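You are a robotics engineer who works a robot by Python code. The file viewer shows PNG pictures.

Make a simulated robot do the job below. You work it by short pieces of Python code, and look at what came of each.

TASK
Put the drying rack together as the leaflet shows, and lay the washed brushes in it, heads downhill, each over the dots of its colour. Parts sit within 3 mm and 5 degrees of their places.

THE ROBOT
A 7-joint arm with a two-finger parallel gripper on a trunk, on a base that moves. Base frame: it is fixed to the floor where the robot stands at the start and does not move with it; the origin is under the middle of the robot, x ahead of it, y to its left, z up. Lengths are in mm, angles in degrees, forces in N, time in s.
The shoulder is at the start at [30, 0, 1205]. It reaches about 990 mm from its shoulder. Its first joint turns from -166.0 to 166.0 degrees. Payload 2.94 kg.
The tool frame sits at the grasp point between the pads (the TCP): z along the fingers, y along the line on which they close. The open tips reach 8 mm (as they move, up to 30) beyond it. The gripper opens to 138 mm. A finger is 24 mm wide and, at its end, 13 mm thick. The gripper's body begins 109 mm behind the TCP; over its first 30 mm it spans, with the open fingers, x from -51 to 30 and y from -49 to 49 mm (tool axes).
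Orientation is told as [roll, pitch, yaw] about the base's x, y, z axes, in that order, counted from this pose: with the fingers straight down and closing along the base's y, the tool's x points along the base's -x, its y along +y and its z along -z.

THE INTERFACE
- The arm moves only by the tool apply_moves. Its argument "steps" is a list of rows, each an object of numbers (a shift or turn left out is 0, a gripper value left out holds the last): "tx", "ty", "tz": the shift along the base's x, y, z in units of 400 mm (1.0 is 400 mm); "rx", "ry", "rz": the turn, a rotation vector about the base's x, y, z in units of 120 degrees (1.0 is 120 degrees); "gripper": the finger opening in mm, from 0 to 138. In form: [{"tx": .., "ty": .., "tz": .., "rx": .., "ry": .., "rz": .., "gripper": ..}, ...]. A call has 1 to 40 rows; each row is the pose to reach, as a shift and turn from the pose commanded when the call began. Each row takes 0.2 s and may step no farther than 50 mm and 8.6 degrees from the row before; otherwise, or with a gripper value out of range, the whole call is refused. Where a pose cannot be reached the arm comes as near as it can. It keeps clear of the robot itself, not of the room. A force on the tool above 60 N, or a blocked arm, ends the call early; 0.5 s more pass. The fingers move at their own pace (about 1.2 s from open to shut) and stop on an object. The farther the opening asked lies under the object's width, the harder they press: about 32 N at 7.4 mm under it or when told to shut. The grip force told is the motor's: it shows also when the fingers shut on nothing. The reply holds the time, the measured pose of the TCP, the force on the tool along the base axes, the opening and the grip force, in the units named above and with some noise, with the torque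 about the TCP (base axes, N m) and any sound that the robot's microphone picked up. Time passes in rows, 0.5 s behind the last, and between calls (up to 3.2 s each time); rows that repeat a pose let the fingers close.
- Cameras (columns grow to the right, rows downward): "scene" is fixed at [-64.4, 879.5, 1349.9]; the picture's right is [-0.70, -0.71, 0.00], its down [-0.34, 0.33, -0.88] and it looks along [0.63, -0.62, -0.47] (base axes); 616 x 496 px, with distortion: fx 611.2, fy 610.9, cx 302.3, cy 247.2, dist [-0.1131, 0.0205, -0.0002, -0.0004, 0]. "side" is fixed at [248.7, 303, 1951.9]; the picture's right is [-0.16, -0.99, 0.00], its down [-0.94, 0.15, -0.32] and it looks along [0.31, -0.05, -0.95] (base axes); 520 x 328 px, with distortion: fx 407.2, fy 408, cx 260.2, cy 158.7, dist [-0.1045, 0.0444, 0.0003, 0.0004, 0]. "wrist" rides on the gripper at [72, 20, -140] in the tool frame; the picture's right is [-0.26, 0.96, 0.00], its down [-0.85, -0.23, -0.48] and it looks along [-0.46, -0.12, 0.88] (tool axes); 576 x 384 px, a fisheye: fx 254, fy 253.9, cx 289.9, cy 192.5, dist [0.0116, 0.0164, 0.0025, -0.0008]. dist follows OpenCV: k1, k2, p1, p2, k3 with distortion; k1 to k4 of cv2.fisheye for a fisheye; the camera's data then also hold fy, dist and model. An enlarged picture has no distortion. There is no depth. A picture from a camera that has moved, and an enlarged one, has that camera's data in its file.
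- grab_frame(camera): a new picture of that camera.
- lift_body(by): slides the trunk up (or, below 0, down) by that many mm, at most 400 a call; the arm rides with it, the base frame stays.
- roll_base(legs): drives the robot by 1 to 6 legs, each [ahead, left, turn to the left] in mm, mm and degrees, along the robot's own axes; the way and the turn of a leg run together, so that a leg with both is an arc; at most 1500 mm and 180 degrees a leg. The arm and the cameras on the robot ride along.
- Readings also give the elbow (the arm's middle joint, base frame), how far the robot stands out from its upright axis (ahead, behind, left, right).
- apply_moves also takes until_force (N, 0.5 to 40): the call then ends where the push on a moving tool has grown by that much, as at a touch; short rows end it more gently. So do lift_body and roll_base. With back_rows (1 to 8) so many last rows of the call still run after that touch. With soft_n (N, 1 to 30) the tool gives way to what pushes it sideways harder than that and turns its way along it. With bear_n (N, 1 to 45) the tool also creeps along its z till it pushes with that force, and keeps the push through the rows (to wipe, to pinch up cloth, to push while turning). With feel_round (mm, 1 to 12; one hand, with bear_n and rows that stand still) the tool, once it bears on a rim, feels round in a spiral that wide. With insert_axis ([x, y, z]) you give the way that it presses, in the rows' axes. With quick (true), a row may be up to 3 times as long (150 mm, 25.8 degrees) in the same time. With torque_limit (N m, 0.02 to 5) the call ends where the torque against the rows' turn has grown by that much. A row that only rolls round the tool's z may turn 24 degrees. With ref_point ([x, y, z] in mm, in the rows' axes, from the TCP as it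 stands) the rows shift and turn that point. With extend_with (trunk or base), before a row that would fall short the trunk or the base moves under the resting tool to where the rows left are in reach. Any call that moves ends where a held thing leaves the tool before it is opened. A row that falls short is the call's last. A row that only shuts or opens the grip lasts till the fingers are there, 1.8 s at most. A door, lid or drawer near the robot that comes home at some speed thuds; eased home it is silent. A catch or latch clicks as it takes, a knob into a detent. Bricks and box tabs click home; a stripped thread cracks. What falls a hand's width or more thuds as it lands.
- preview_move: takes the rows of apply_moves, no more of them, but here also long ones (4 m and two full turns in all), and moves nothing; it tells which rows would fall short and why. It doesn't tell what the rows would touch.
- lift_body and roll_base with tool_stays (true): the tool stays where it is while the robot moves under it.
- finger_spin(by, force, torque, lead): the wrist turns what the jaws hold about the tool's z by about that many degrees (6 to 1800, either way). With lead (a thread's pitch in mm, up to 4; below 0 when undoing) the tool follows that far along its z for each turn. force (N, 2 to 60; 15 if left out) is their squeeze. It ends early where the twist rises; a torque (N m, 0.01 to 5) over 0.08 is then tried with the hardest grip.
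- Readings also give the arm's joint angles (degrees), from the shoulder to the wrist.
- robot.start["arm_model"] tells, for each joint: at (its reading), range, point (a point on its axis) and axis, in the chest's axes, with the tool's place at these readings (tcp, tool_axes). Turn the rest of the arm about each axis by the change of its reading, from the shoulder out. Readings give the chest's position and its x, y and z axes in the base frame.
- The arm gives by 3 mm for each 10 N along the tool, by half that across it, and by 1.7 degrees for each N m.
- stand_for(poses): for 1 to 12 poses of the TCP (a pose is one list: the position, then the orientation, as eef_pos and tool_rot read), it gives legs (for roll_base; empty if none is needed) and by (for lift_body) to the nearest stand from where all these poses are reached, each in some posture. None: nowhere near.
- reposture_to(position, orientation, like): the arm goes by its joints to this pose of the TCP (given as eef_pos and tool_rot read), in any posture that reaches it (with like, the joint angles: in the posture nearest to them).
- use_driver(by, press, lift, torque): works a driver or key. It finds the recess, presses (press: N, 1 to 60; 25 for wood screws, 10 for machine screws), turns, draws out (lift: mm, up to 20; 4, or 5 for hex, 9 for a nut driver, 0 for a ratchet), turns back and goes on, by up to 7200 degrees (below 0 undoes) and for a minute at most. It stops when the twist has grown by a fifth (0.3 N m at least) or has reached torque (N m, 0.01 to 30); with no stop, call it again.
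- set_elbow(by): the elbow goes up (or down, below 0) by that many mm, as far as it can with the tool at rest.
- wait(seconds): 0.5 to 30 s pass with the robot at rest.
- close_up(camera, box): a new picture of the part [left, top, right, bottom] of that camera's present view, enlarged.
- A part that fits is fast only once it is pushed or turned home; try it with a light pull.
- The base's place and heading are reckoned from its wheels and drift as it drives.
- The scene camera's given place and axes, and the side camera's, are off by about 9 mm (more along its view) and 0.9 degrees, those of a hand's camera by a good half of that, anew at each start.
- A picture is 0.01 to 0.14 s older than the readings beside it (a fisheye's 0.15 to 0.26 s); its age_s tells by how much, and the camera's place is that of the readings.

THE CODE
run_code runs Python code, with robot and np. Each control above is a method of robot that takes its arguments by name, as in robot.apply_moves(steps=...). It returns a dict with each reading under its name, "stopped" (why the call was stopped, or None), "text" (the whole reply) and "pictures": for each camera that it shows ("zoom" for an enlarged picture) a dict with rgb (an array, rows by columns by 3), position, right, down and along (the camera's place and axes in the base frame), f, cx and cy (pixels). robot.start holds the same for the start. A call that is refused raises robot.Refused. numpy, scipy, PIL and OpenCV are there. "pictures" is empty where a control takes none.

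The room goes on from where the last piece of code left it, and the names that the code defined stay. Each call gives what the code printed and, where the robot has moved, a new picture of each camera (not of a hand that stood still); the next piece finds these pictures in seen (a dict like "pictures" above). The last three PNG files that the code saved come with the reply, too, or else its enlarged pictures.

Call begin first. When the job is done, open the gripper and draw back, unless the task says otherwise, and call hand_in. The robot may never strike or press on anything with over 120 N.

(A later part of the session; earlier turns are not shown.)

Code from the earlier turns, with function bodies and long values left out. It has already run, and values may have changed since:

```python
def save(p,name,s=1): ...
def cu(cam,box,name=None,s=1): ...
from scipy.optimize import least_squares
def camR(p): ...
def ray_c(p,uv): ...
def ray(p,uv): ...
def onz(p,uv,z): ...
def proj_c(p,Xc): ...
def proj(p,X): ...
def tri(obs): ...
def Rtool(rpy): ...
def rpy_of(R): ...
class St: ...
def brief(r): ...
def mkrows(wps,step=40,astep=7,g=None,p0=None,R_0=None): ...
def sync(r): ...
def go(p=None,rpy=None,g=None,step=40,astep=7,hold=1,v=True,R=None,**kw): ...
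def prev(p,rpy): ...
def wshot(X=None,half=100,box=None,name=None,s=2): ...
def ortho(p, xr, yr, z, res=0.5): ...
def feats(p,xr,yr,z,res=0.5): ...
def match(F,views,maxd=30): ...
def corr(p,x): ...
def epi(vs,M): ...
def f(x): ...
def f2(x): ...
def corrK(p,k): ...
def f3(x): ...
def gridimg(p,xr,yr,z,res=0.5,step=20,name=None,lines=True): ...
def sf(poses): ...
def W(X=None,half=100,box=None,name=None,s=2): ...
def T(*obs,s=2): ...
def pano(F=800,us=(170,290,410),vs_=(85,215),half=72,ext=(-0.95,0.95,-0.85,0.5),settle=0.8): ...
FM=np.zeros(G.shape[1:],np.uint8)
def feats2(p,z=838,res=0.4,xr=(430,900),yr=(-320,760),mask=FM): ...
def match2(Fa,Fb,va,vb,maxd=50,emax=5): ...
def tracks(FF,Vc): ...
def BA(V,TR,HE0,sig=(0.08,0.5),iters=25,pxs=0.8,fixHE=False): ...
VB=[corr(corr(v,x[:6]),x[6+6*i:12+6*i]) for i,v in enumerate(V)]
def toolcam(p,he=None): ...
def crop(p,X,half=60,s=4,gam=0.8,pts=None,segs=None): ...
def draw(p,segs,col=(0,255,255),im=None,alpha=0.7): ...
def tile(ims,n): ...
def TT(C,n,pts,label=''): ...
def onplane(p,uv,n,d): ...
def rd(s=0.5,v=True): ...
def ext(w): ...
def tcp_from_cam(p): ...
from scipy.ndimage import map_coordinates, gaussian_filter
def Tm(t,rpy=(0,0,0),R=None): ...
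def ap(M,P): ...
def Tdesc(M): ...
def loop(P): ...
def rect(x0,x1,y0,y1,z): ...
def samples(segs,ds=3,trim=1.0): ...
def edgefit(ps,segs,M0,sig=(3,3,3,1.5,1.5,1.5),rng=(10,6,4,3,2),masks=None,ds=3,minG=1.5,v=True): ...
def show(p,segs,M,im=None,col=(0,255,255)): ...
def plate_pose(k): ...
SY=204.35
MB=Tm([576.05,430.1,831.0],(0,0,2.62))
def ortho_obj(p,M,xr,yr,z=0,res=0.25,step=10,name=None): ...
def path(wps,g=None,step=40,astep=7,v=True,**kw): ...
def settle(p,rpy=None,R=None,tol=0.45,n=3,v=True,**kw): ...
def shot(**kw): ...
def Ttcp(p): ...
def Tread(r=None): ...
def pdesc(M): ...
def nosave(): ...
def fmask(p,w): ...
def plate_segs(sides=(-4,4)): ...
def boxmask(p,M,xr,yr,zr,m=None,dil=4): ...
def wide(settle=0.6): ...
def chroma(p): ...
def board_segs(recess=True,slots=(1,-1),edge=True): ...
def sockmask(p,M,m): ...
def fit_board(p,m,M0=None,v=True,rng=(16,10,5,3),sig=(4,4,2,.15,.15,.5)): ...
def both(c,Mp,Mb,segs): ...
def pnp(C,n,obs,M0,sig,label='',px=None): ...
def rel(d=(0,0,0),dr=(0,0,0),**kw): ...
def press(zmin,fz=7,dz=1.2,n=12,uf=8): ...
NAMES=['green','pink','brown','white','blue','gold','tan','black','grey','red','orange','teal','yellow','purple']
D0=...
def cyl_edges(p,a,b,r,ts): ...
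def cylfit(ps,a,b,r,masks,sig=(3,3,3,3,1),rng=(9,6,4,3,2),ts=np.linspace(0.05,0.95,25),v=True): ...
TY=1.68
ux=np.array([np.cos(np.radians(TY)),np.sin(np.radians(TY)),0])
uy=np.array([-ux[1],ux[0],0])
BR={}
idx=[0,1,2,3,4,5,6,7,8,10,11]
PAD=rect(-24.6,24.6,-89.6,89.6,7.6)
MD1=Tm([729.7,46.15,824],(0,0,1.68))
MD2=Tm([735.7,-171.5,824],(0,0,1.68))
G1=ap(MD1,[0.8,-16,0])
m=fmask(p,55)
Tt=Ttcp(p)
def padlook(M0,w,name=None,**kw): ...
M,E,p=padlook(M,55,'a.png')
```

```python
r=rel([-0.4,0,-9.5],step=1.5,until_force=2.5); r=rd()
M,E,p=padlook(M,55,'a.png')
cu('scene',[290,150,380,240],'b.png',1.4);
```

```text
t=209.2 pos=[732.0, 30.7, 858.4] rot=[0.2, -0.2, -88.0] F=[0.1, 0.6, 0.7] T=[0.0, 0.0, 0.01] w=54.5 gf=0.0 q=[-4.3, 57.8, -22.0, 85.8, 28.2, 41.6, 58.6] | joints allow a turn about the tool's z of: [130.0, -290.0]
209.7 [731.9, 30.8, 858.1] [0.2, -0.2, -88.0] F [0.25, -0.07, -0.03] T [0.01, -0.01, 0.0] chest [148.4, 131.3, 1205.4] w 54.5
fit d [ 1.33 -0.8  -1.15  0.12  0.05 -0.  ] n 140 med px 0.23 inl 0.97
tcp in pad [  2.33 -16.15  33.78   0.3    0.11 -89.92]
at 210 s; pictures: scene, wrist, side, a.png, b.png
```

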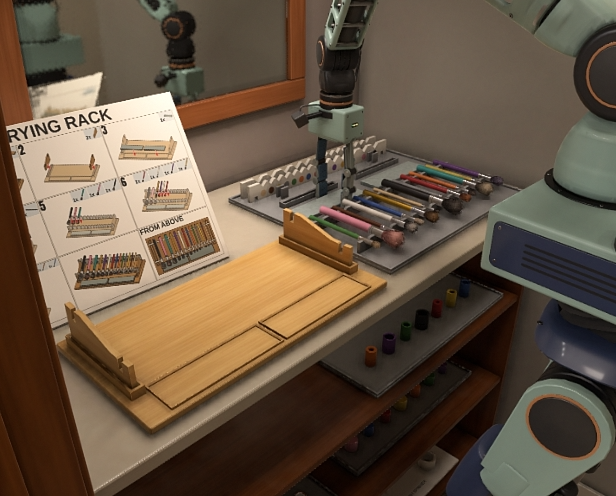

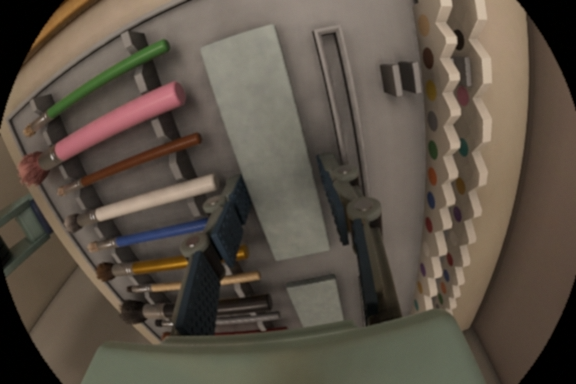

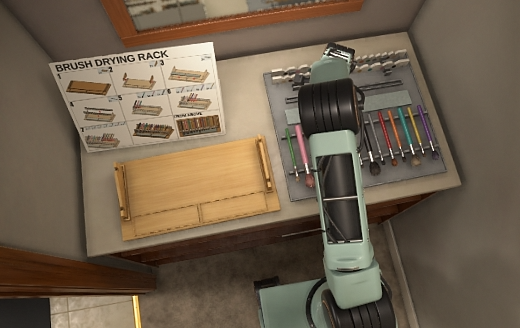

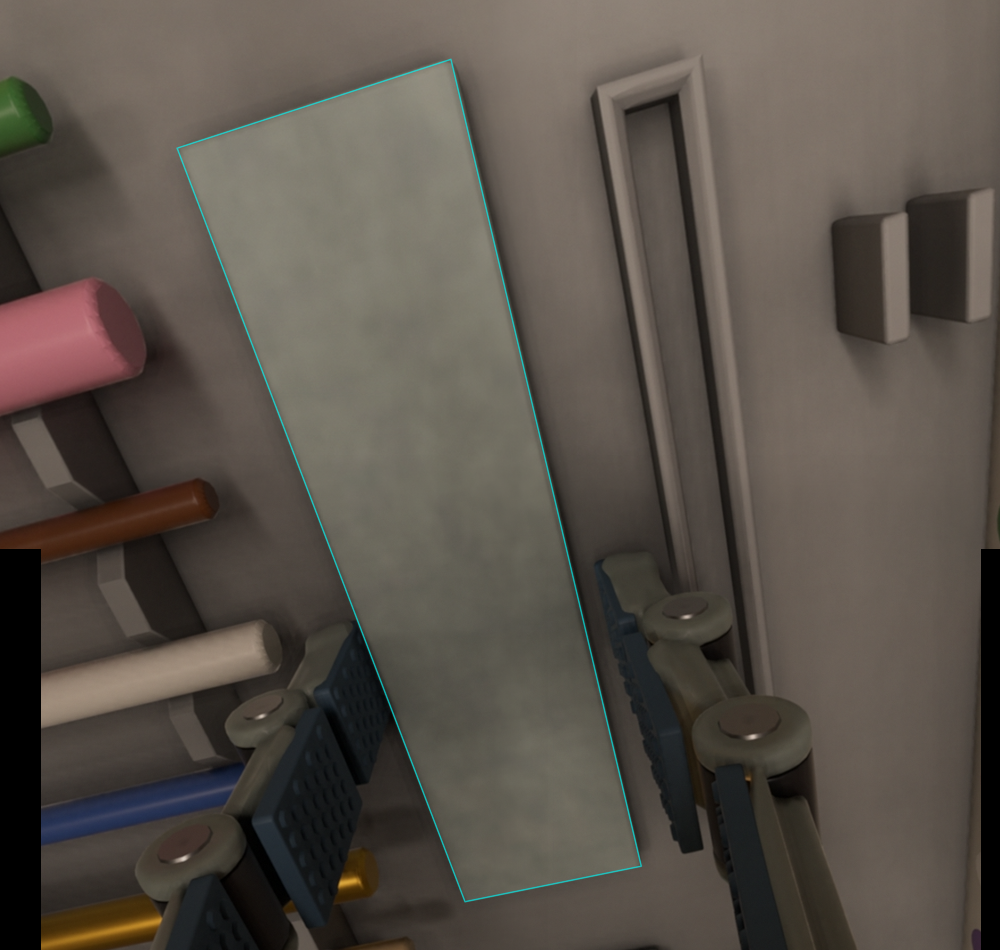

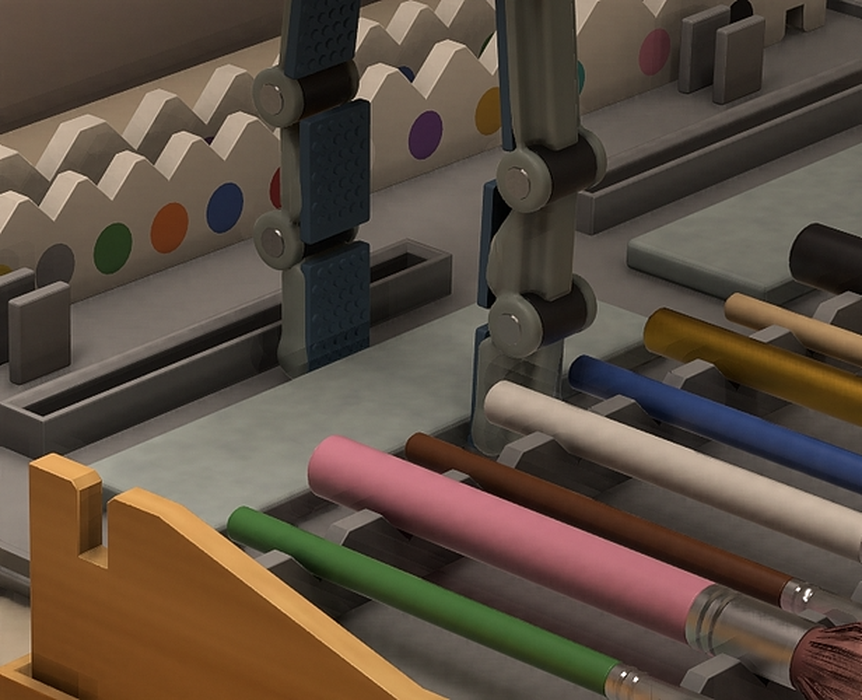

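```python
r=go(g=45,hold=3); rd()
r=rel([1,0,8],step=2); r=rel([0,0,45],step=8)
p=shot(us=(230,350),vs_=(80,200),settle=0.5); Tt=Ttcp(p)
Hn=np.linalg.inv(Tm([0,-16.15,33.8],R=Rtool([0,0,-90])))
Md=edgefit(p,PAD,Tt@Hn,sig=(1,1.5,1.5,1,1,1),masks=[fmask(p,50)],rng=(8,5,3,2)); H=np.linalg.inv(Tt)@Md; print('tcp in pad',pdesc(np.linalg.inv(H)))
save(show(p,PAD,Md)[0:950,250:1250],'a.png')
```

```text
t=211.4 pos=[731.9, 30.8, 858.3] rot=[0.2, -0.2, -88.0] F=[0.0, 0.1, 0.8] T=[0.06, -0.01, -0.02] w=50.0 gf=18.3 q=[-4.3, 57.8, -22.0, 85.9, 28.2, 41.7, 58.6] | mean force: [-0.02, 0.14, 0.15] | joints allow a turn about the tool's z of: [130.0, -290.0]
212.0 [731.9, 30.8, 858.3] [0.2, -0.2, -88.0] F [0.15, -0.21, 0.18] T [-0.01, 0.03, 0.02] chest [148.4, 131.3, 1205.4] w 50.0
t=213.2 pos=[731.4, 32.0, 865.9] rot=[0.2, -0.2, -88.0] F=[0.6, 0.6, -0.3] T=[0.0, -0.01, -0.01] w=50.0 gf=18.3 q=[-4.6, 56.9, -22.3, 86.2, 27.9, 42.2, 58.8] | joints allow a turn about the tool's z of: [130.0, -290.0]
t=214.8 pos=[731.9, 30.7, 910.9] rot=[0.2, -0.2, -88.0] F=[-0.4, 0.0, -0.8] T=[-0.04, 0.0, 0.0] w=50.0 gf=18.9 q=[-5.8, 52.2, -24.1, 87.0, 26.2, 46.2, 59.9] | joints allow a turn about the tool's z of: [130.0, -290.0]
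fit d [-0.51  0.08  0.13  0.26  0.4   0.38] n 109 med px 0.21 inl 0.91
tcp in pad [  0.17 -16.08  33.75   0.4   -0.26 -90.38]
at 215 s; pictures: scene, wrist, side, a.png
```

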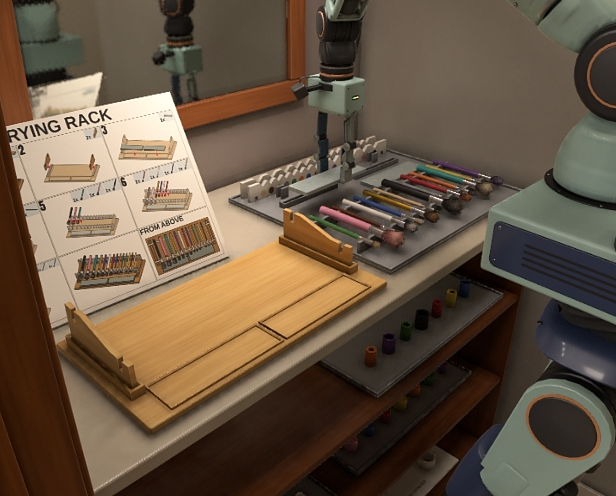

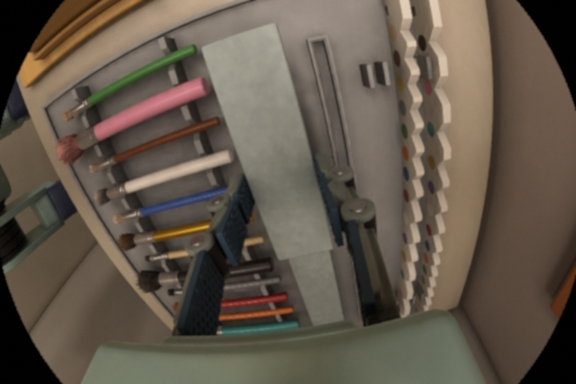

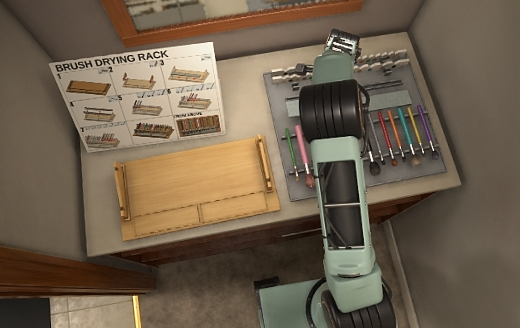

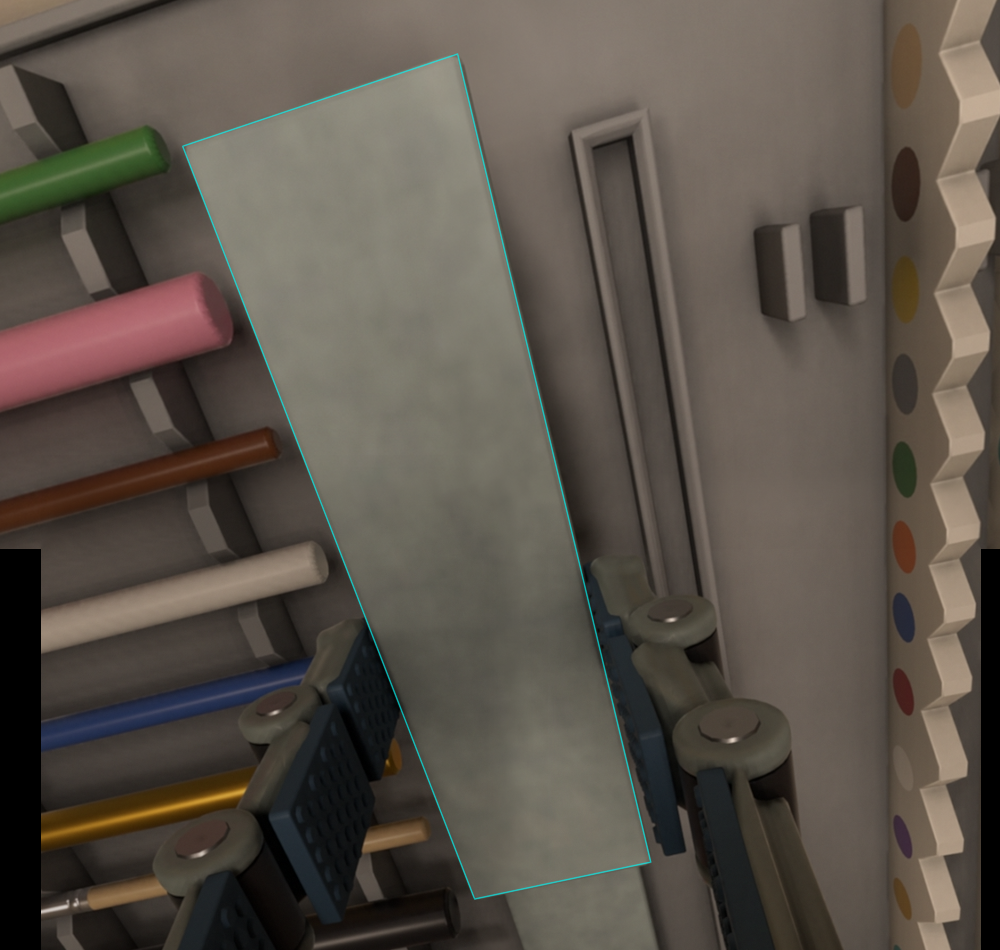

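```python
H=np.linalg.inv(Tm([0.05,-16.1,33.8],R=Rtool([0.2,0,-90.1])))
def tgt(Mobj,H): 
    M=Mobj@np.linalg.inv(H); return M[:3,3],rpy_of(M[:3,:3])
P,o=tgt(MB@Tm([-100.2,96.1,12]),H); print(P,o)
path([([730,31,985],[0,0,-88]),([560,250,985],[0,0,-88]),([P[0],P[1],975],o),(P,o)],step=30)
def boardcrops(p,M,Xs,extra=None,half=60,s=4,n=3,name='a.png'):
    cs=[crop(p,ap(M,X),half,s) for X in Xs]
    ims=[show(c,board_segs()+RIM,M,None,(0,255,0)) for c in cs]
    if extra: ims=[show(c,extra[0],extra[1],im) for c,im in zip(cs,ims)]
    save(tile(ims,n),name); return cs
RIM=rect(-128.8,-71.5,2.5,189.7,2.8)+rect(-128.8,-71.5,-2.5,-189.7,2.8)
p=wide(); Tt=Ttcp(p); Md=Tt@H
cs=boardcrops(p,MB,[[-128,187,2],[-74,187,2],[-128,0,2],[-74,0,2],[-128,-187,2],[-76,-195,8]],(PAD,Md))
```

```text
[472.35 505.44 876.8 ] [  0.2    0.   -87.48]
t=221.1 pos=[471.0, 508.2, 874.8] rot=[0.4, -0.2, -87.1] F=[0.1, 0.2, -0.5] T=[0.03, -0.02, -0.03] w=50.0 gf=18.1 q=[-67.3, 46.4, -19.2, 106.5, 26.6, 31.3, 117.9] | joints allow a turn about the tool's z of: [80.0, -360.0]
at 222 s; pictures: scene, wrist, side, a.png
```

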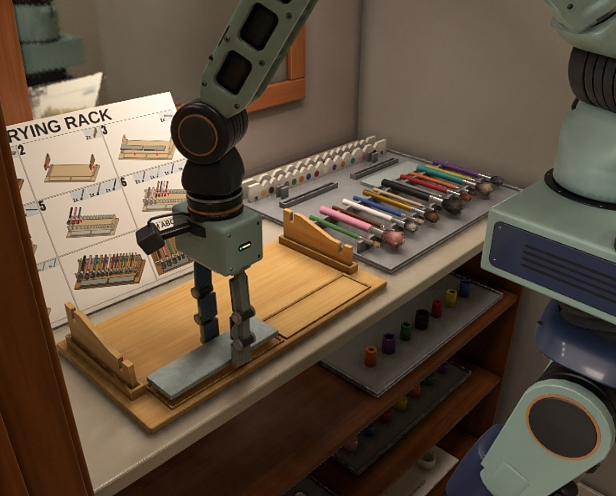

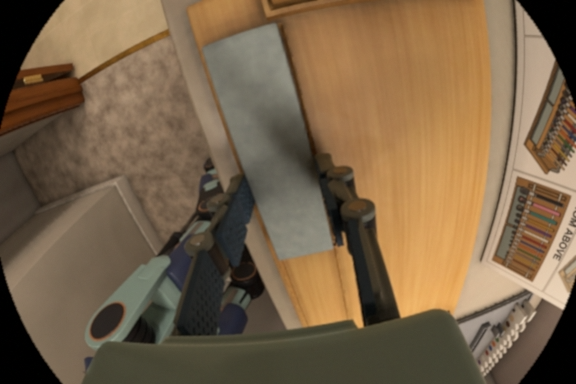

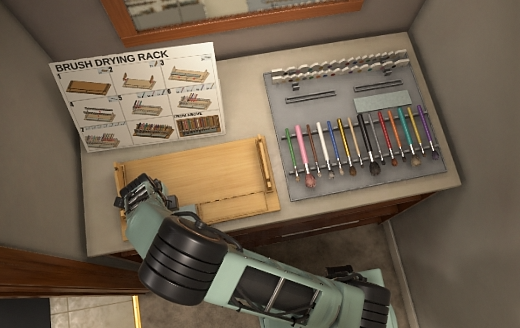

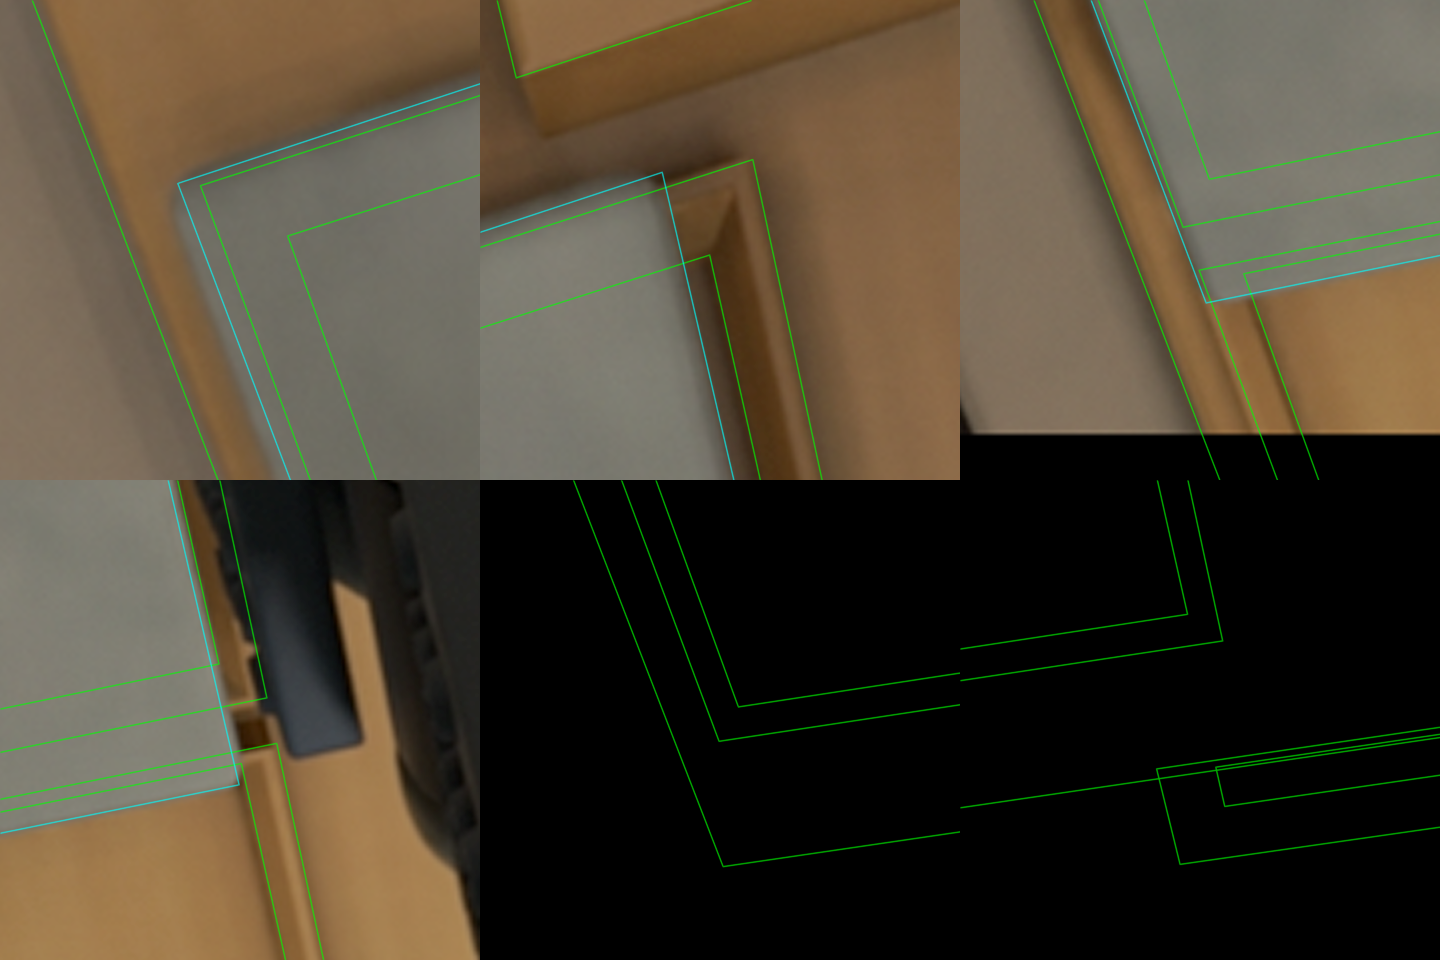

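```python
Mb=pnp(cs,3,[((-82,SY-10.5,12.8),(522,70)),((-82,SY-10.5,0),(547,137)),((-71.5,189.7,2.8),(750,160)),((-71.5,-2.5,2.8),(270,748))],MB,(2,2,1,.15,.15,.3),'board')
E=Tdesc(np.linalg.inv(Mb)@Md); print('pad in board',E)
d=MB[:3,:3]@np.array([-100.2-E[0],96.1-E[1],0]); print(d)
rel(d+[0,0,-(E[2]-5.5)],[0,0,-E[5]],step=2,until_force=3); rd()
p=shot(us=(230,350),vs_=(70,200),settle=0.5,ext=(-0.95,0.95,-0.95,0.5)); Tt=Ttcp(p); Md=Tt@H; print(Tdesc(np.linalg.inv(Mb)@Md))
cs=boardcrops(p,Mb,[[-128,187,2],[-74,187,2],[-128,0,2],[-74,0,2]],(PAD,Md),n=2)
```

```text
board d [-0.54 -0.31  0.28 -0.07  0.02 -0.23] res [1.42 1.62 1.99 0.34]
pad in board [-100.28   97.84   10.69   -0.09   -0.16    0.48]
[ 0.16 -1.74  0.  ]
t=222.6 pos=[472.5, 505.6, 870.9] rot=[0.4, -0.1, -87.7] F=[0.1, 0.5, -1.0] T=[0.0, -0.01, -0.01] w=50.0 gf=18.4 q=[-67.1, 46.9, -19.1, 106.6, 26.9, 30.8, 118.0] | joints allow a turn about the tool's z of: [80.0, -360.0]
223.1 [472.3, 505.5, 870.7] [0.4, -0.1, -87.7] F [-0.05, -0.09, -0.3] T [-0.03, -0.01, -0.01] chest [148.4, 131.3, 1205.2] w 50.0
[-98.26  95.7    6.24  -0.05  -0.18   0.01]
at 224 s; pictures: scene, wrist, side, a.png
```

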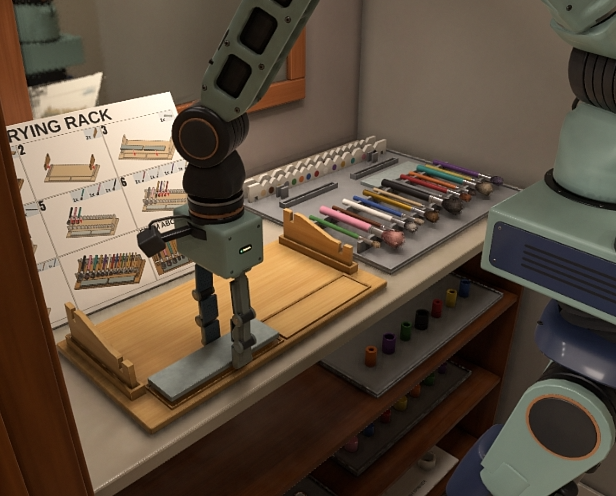

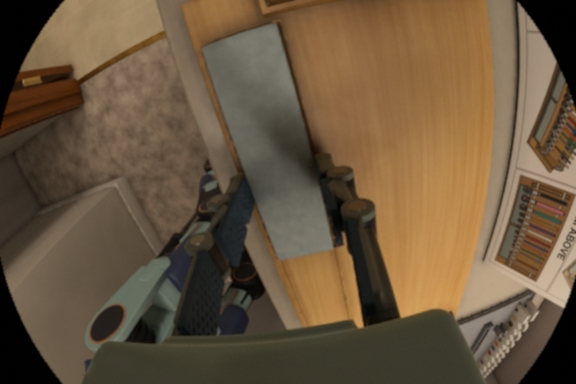

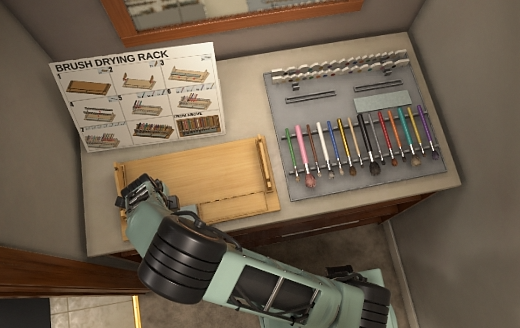

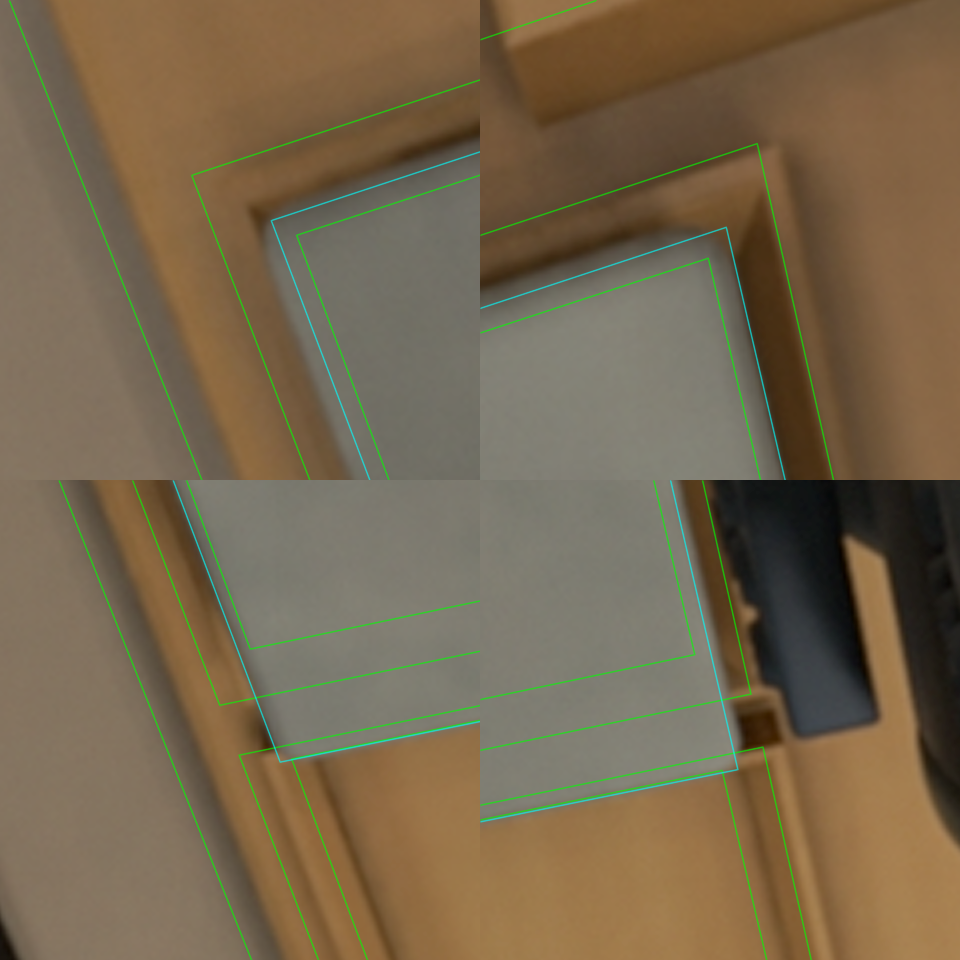

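```python
rel([-0.6,0,-2],step=1,until_force=3); rd()
press(860,2.5,1.2,6,4);
go(g=58,hold=2); rel([0,0,50],step=10)
p=wide(); 
Md=edgefit(p,PAD,MB@Tm([-100.2,96.1,0]),sig=(2,2,.5,.3,.3,1),masks=[fmask(p,58)],rng=(8,5,3,2))
cs=boardcrops(p,MB,[[-128,187,2],[-74,187,2],[-128,0,2],[-74,0,2]],(PAD,Md),n=2)
cu('scene',[135,310,295,420],'b.png',1.6);
```

```text
t=224.6 pos=[470.2, 504.6, 869.4] rot=[0.4, -0.1, -87.7] F=[0.3, -0.7, -0.9] T=[0.0, 0.02, 0.03] w=50.0 gf=18.1 q=[-67.2, 47.0, -18.9, 107.0, 27.1, 30.3, 117.9] | joints allow a turn about the tool's z of: [80.0, -360.0]
225.1 [470.3, 504.7, 869.5] [0.4, -0.1, -87.7] F [0.12, -0.47, -0.76] T [-0.01, -0.03, 0.01] chest [148.4, 131.3, 1205.2] w 50.0
226.3 [470.7, 506.4, 867.6] [0.4, -0.1, -87.6] F [-0.01, -0.32, -0.16] T [-0.01, 0.02, -0.02] chest [148.4, 131.3, 1205.3] w 50.0
227.4 [470.1, 506.0, 868.0] [0.3, 0.1, -87.6] F [0.05, 0.95, 2.36] T [0.0, 0.05, -0.01] chest [148.3, 131.2, 1205.3] w 50.0
228.4 [470.2, 506.0, 867.9] [0.2, 0.0, -87.6] F [0.12, 0.08, 4.64] T [-0.04, 0.15, 0.0] chest [148.2, 131.0, 1205.3] w 50.0
t=229.8 pos=[470.1, 505.8, 867.9] rot=[0.0, -0.1, -87.7] F=[0.4, 0.0, -0.4] T=[-0.02, -0.02, 0.0] w=57.9 gf=0.1 q=[-66.7, 47.2, -18.7, 106.7, 27.3, 30.4, 117.7] | mean force: [0.04, 0.09, 0.03] | joints allow a turn about the tool's z of: [80.0, -360.0]
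t=231.2 pos=[469.5, 506.2, 914.2] rot=[0.1, 0.0, -87.7] F=[0.7, 0.6, 0.2] T=[0.02, 0.01, -0.05] w=57.9 gf=0.0 q=[-69.4, 41.5, -21.8, 107.7, 24.8, 35.5, 119.8] | joints allow a turn about the tool's z of: [80.0, -360.0]
fit d [ 0.1  -0.27  1.77  0.05  0.19  0.15] n 150 med px 0.34 inl 1.0
at 232 s; pictures: scene, wrist, side, a.png, b.png
```

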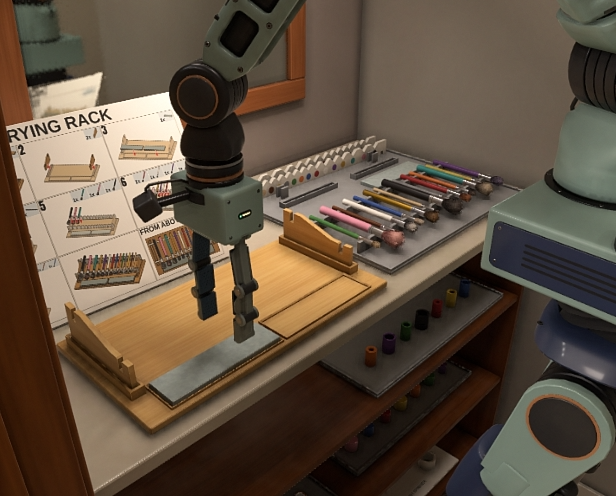

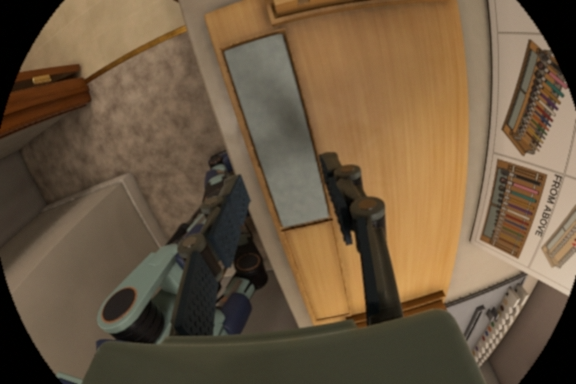

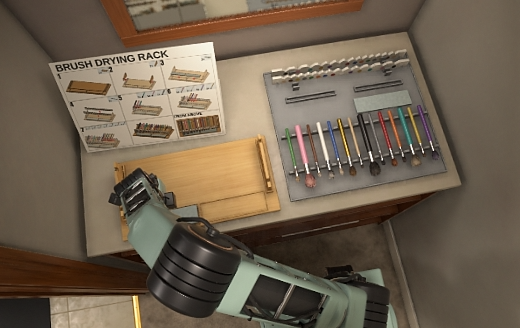

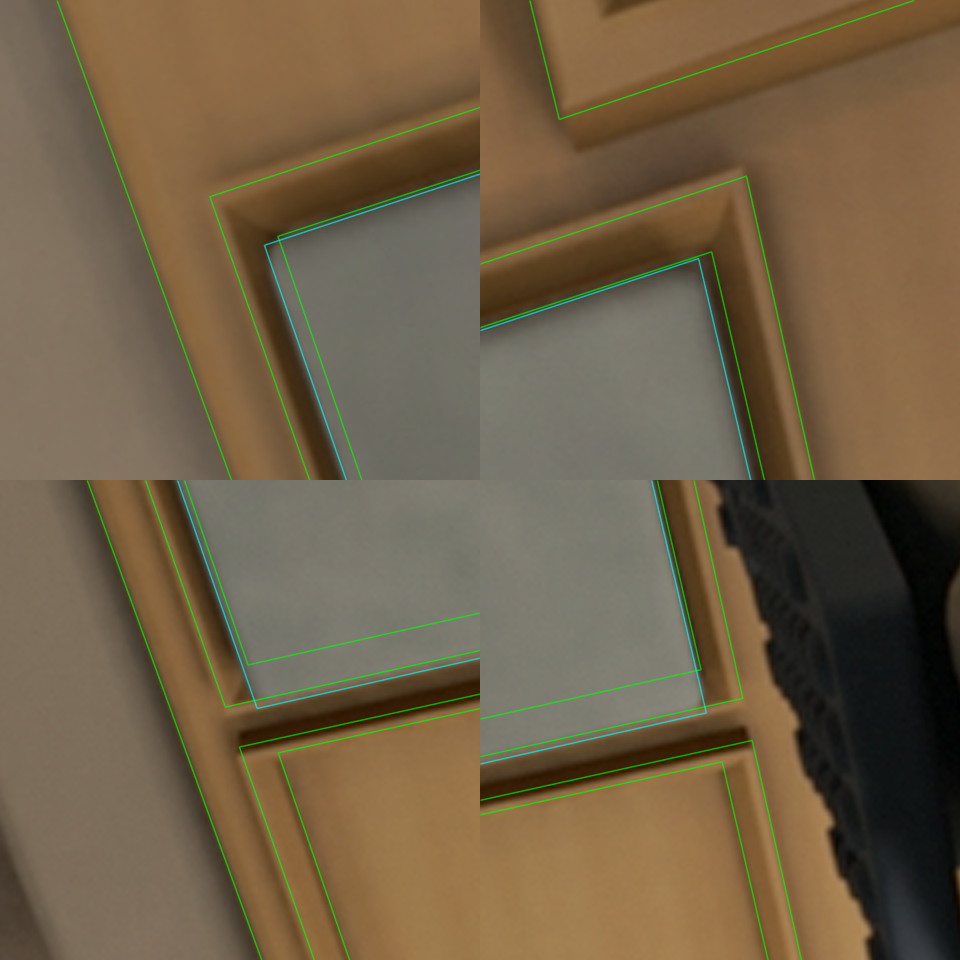

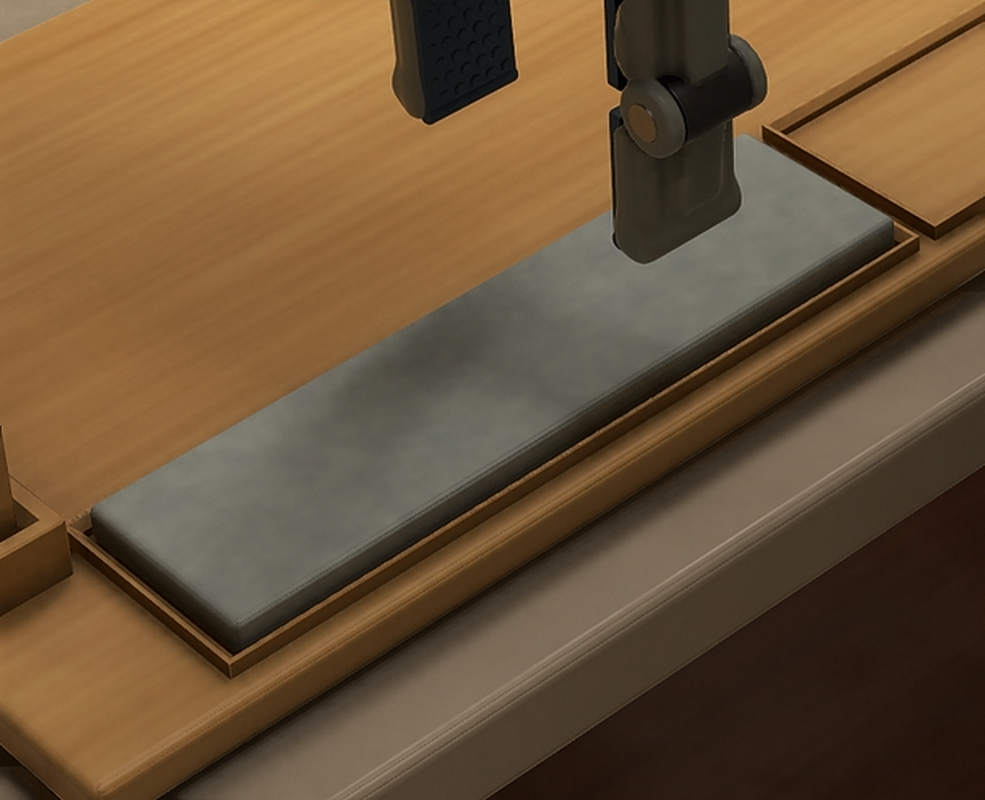

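```python
MD2=Tm([735.4,-171.6,824],(0,0,1.72)); G2=ap(MD2,[0.8,10.3,0]); print(G2)
path([([470,505,985],[0,0,-88]),([580,150,990],[0,0,-88]),([G2[0],G2[1],960],[0,0,-88.4])],g=55)
r=go([G2[0],G2[1]-1,895],[0,0,-88.4],step=15)
M,E,p=padlook(MD2,55)
rel(MD2[:3,:3]@np.array([0.8-E[0],10.3-E[1],-10]),step=3,until_force=3)
M,E,p=padlook(M,55)
rel(MD2[:3,:3]@np.array([0.8-E[0],10.3-E[1],-(E[2]-43)]),step=2,until_force=2.5)
M,E,p=padlook(M,55,'a.png')
cu('scene',[370,120,460,210],'b.png',1.4);
```

```text
[ 735.89 -161.28  824.  ]
t=236.5 pos=[734.1, -164.3, 957.1] rot=[-0.2, 0.0, -88.2] F=[0.3, 0.5, 0.0] T=[0.01, 0.0, -0.03] w=55.3 gf=0.0 q=[14.3, 57.7, -26.1, 66.5, 25.0, 61.2, 46.6] | joints allow a turn about the tool's z of: [140.0, -250.0]
t=237.9 pos=[734.2, -161.1, 894.7] rot=[0.1, -0.2, -88.3] F=[-0.4, 0.8, -0.2] T=[-0.02, 0.0, -0.01] w=55.3 gf=0.0 q=[14.8, 62.9, -24.3, 67.1, 26.4, 55.0, 46.1] | joints allow a turn about the tool's z of: [140.0, -260.0]
fit d [ 0.58  0.37  1.23 -0.28 -0.01  0.12] n 149 med px 0.24 inl 0.96
tcp in pad [  0.43  10.31  70.21   0.13   0.04 -90.08]
t=239.6 pos=[736.0, -161.6, 884.3] rot=[0.2, -0.2, -88.3] F=[-0.4, -0.8, -1.1] T=[0.0, -0.01, 0.01] w=55.3 gf=0.1 q=[15.0, 64.1, -24.0, 66.6, 26.6, 54.3, 46.1] | joints allow a turn about the tool's z of: [140.0, -260.0]
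fit d [-0.51 -0.51 -0.64 -0.1   0.02 -0.08] n 150 med px 0.24 inl 0.97
tcp in pad [  1.33   9.82  59.74  -0.02   0.12 -90.09]
t=242.4 pos=[735.4, -159.5, 867.5] rot=[0.1, -0.2, -88.3] F=[1.3, -0.1, 0.3] T=[0.0, -0.02, -0.01] w=55.3 gf=0.0 q=[14.5, 65.9, -24.8, 66.5, 28.4, 53.2, 45.2] | joints allow a turn about the tool's z of: [140.0, -260.0]
fit d [-0.17  0.18 -0.13 -0.09  0.03  0.07] n 146 med px 0.25 inl 0.97
tcp in pad [  0.3   10.78  42.99   0.09   0.2  -90.11]
at 243 s; pictures: scene, wrist, side, a.png, b.png
```

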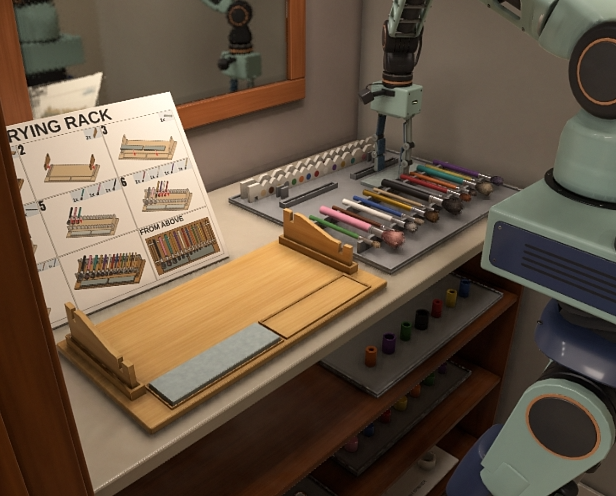

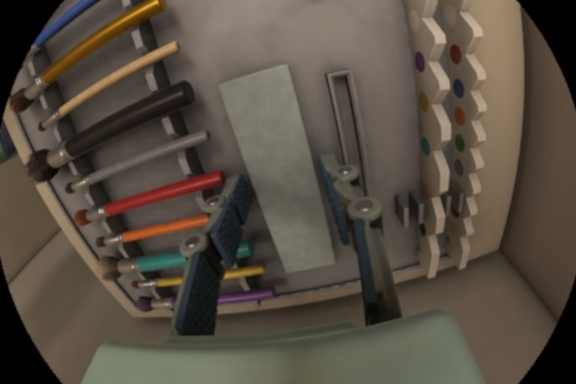

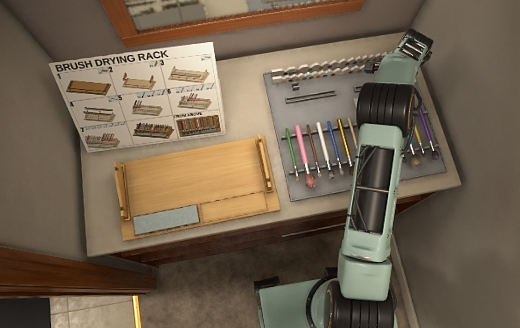

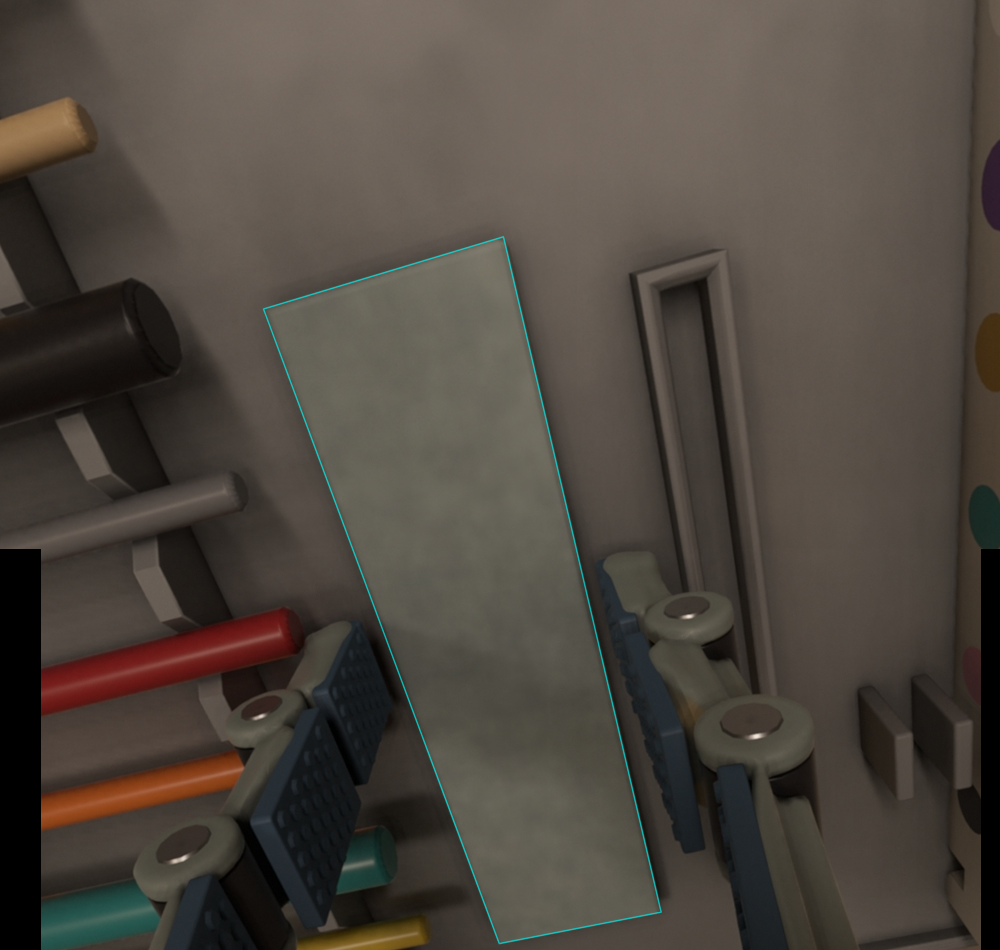

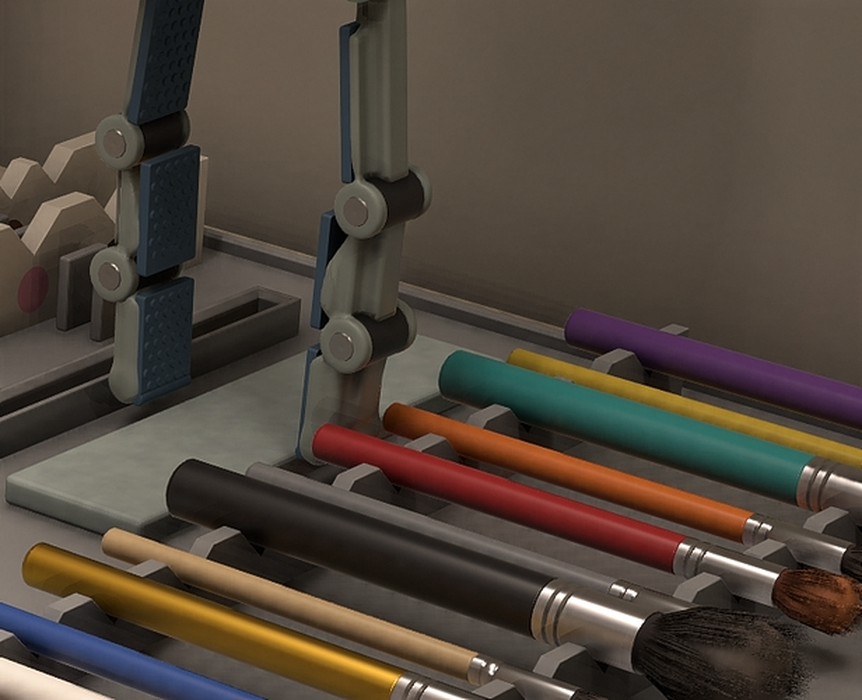

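```python
r=rel([1.2,-0.5,-9],step=1.5,until_force=2.5); assert not r['stopped']
M,E,p=padlook(M,55)
r=go(g=45,hold=3); assert r['grip_width']>48
r=rel([1,0,8],step=2); r=rel([0,0,45],step=8)
p=shot(us=(230,350),vs_=(80,200),settle=0.5); Tt=Ttcp(p)
Hn=np.linalg.inv(Tm([0,E[1],E[2]],R=Rtool([0,0,-90])))
Md=edgefit(p,PAD,Tt@Hn,sig=(.3,1.5,1,.5,.5,.2),masks=[fmask(p,50)],rng=(6,4,3,2)); H=np.linalg.inv(Tt)@Md; print('tcp in pad',pdesc(np.linalg.inv(H)))
cu('scene',[370,120,460,210],'b.png',1.0);
P,o=tgt(MB@Tm([-100.2,-96.1,12]),H); print(P,o)
path([([735,-161,985],[0,0,-88]),([570,150,985],[0,0,-88]),([P[0],P[1],980],o),(P,o)],step=30)
p=shot(us=(230,350),vs_=(70,215),settle=0.8,ext=(-0.95,0.95,-0.95,0.5)); Tt=Ttcp(p); Md=Tt@H; print(Tdesc(np.linalg.inv(MB)@Md))
cs=boardcrops(p,MB,[[-128,0,2],[-74,0,2],[-128,-187,2],[-76,-190,8]],(PAD,Md),n=2)
```

```text
t=244.7 pos=[734.7, -160.5, 859.5] rot=[0.2, -0.2, -88.3] F=[0.6, 0.0, 0.0] T=[0.01, 0.01, 0.03] w=55.3 gf=0.0 q=[14.7, 66.9, -24.6, 66.0, 28.6, 52.7, 45.3] | joints allow a turn about the tool's z of: [140.0, -250.0]
fit d [-0.54  0.46  0.14  0.03  0.06 -0.02] n 132 med px 0.26 inl 0.95
tcp in pad [  1.11  10.8   34.85   0.12   0.25 -90.11]
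t=246.4 pos=[734.6, -160.5, 859.6] rot=[0.1, -0.2, -88.4] F=[-0.2, 0.0, 0.3] T=[0.04, 0.01, 0.04] w=50.1 gf=18.2 q=[14.7, 66.9, -24.6, 66.0, 28.5, 52.7, 45.3] | mean force: [-0.14, 0.12, 0.02] | joints allow a turn about the tool's z of: [140.0, -250.0]
t=247.7 pos=[737.2, -160.3, 867.1] rot=[0.1, -0.2, -88.4] F=[0.1, -0.9, -0.2] T=[0.02, 0.01, 0.0] w=50.1 gf=18.3 q=[14.6, 66.3, -24.8, 65.8, 28.3, 53.4, 45.5] | joints allow a turn about the tool's z of: [140.0, -250.0]
t=249.4 pos=[738.1, -160.7, 911.6] rot=[0.1, -0.2, -88.3] F=[0.0, -0.1, -0.2] T=[-0.02, 0.05, 0.01] w=50.1 gf=18.4 q=[14.0, 61.8, -25.8, 66.8, 27.0, 56.9, 46.0] | joints allow a turn about the tool's z of: [140.0, -260.0]
fit d [-0.35 -0.2   0.46 -0.01 -0.06  0.09] n 95 med px 0.09 inl 0.95
tcp in pad [  0.41  11.    34.39  -0.06   0.01 -90.09]
[480.25 340.52 877.39] [ -0.06   0.01 -87.47]
t=255.8 pos=[481.6, 342.0, 874.4] rot=[-0.2, 0.0, -87.4] F=[0.1, -0.4, -1.4] T=[0.01, -0.04, 0.01] w=50.1 gf=18.5 q=[-47.9, 37.7, -14.8, 127.7, 30.6, 18.1, 94.1] | joints allow a turn about the tool's z of: [110.0, -360.0]
[-99.17 -95.22   8.71   0.     0.17   0.09]
at 257 s; pictures: scene, wrist, side, b.png, a.png
```

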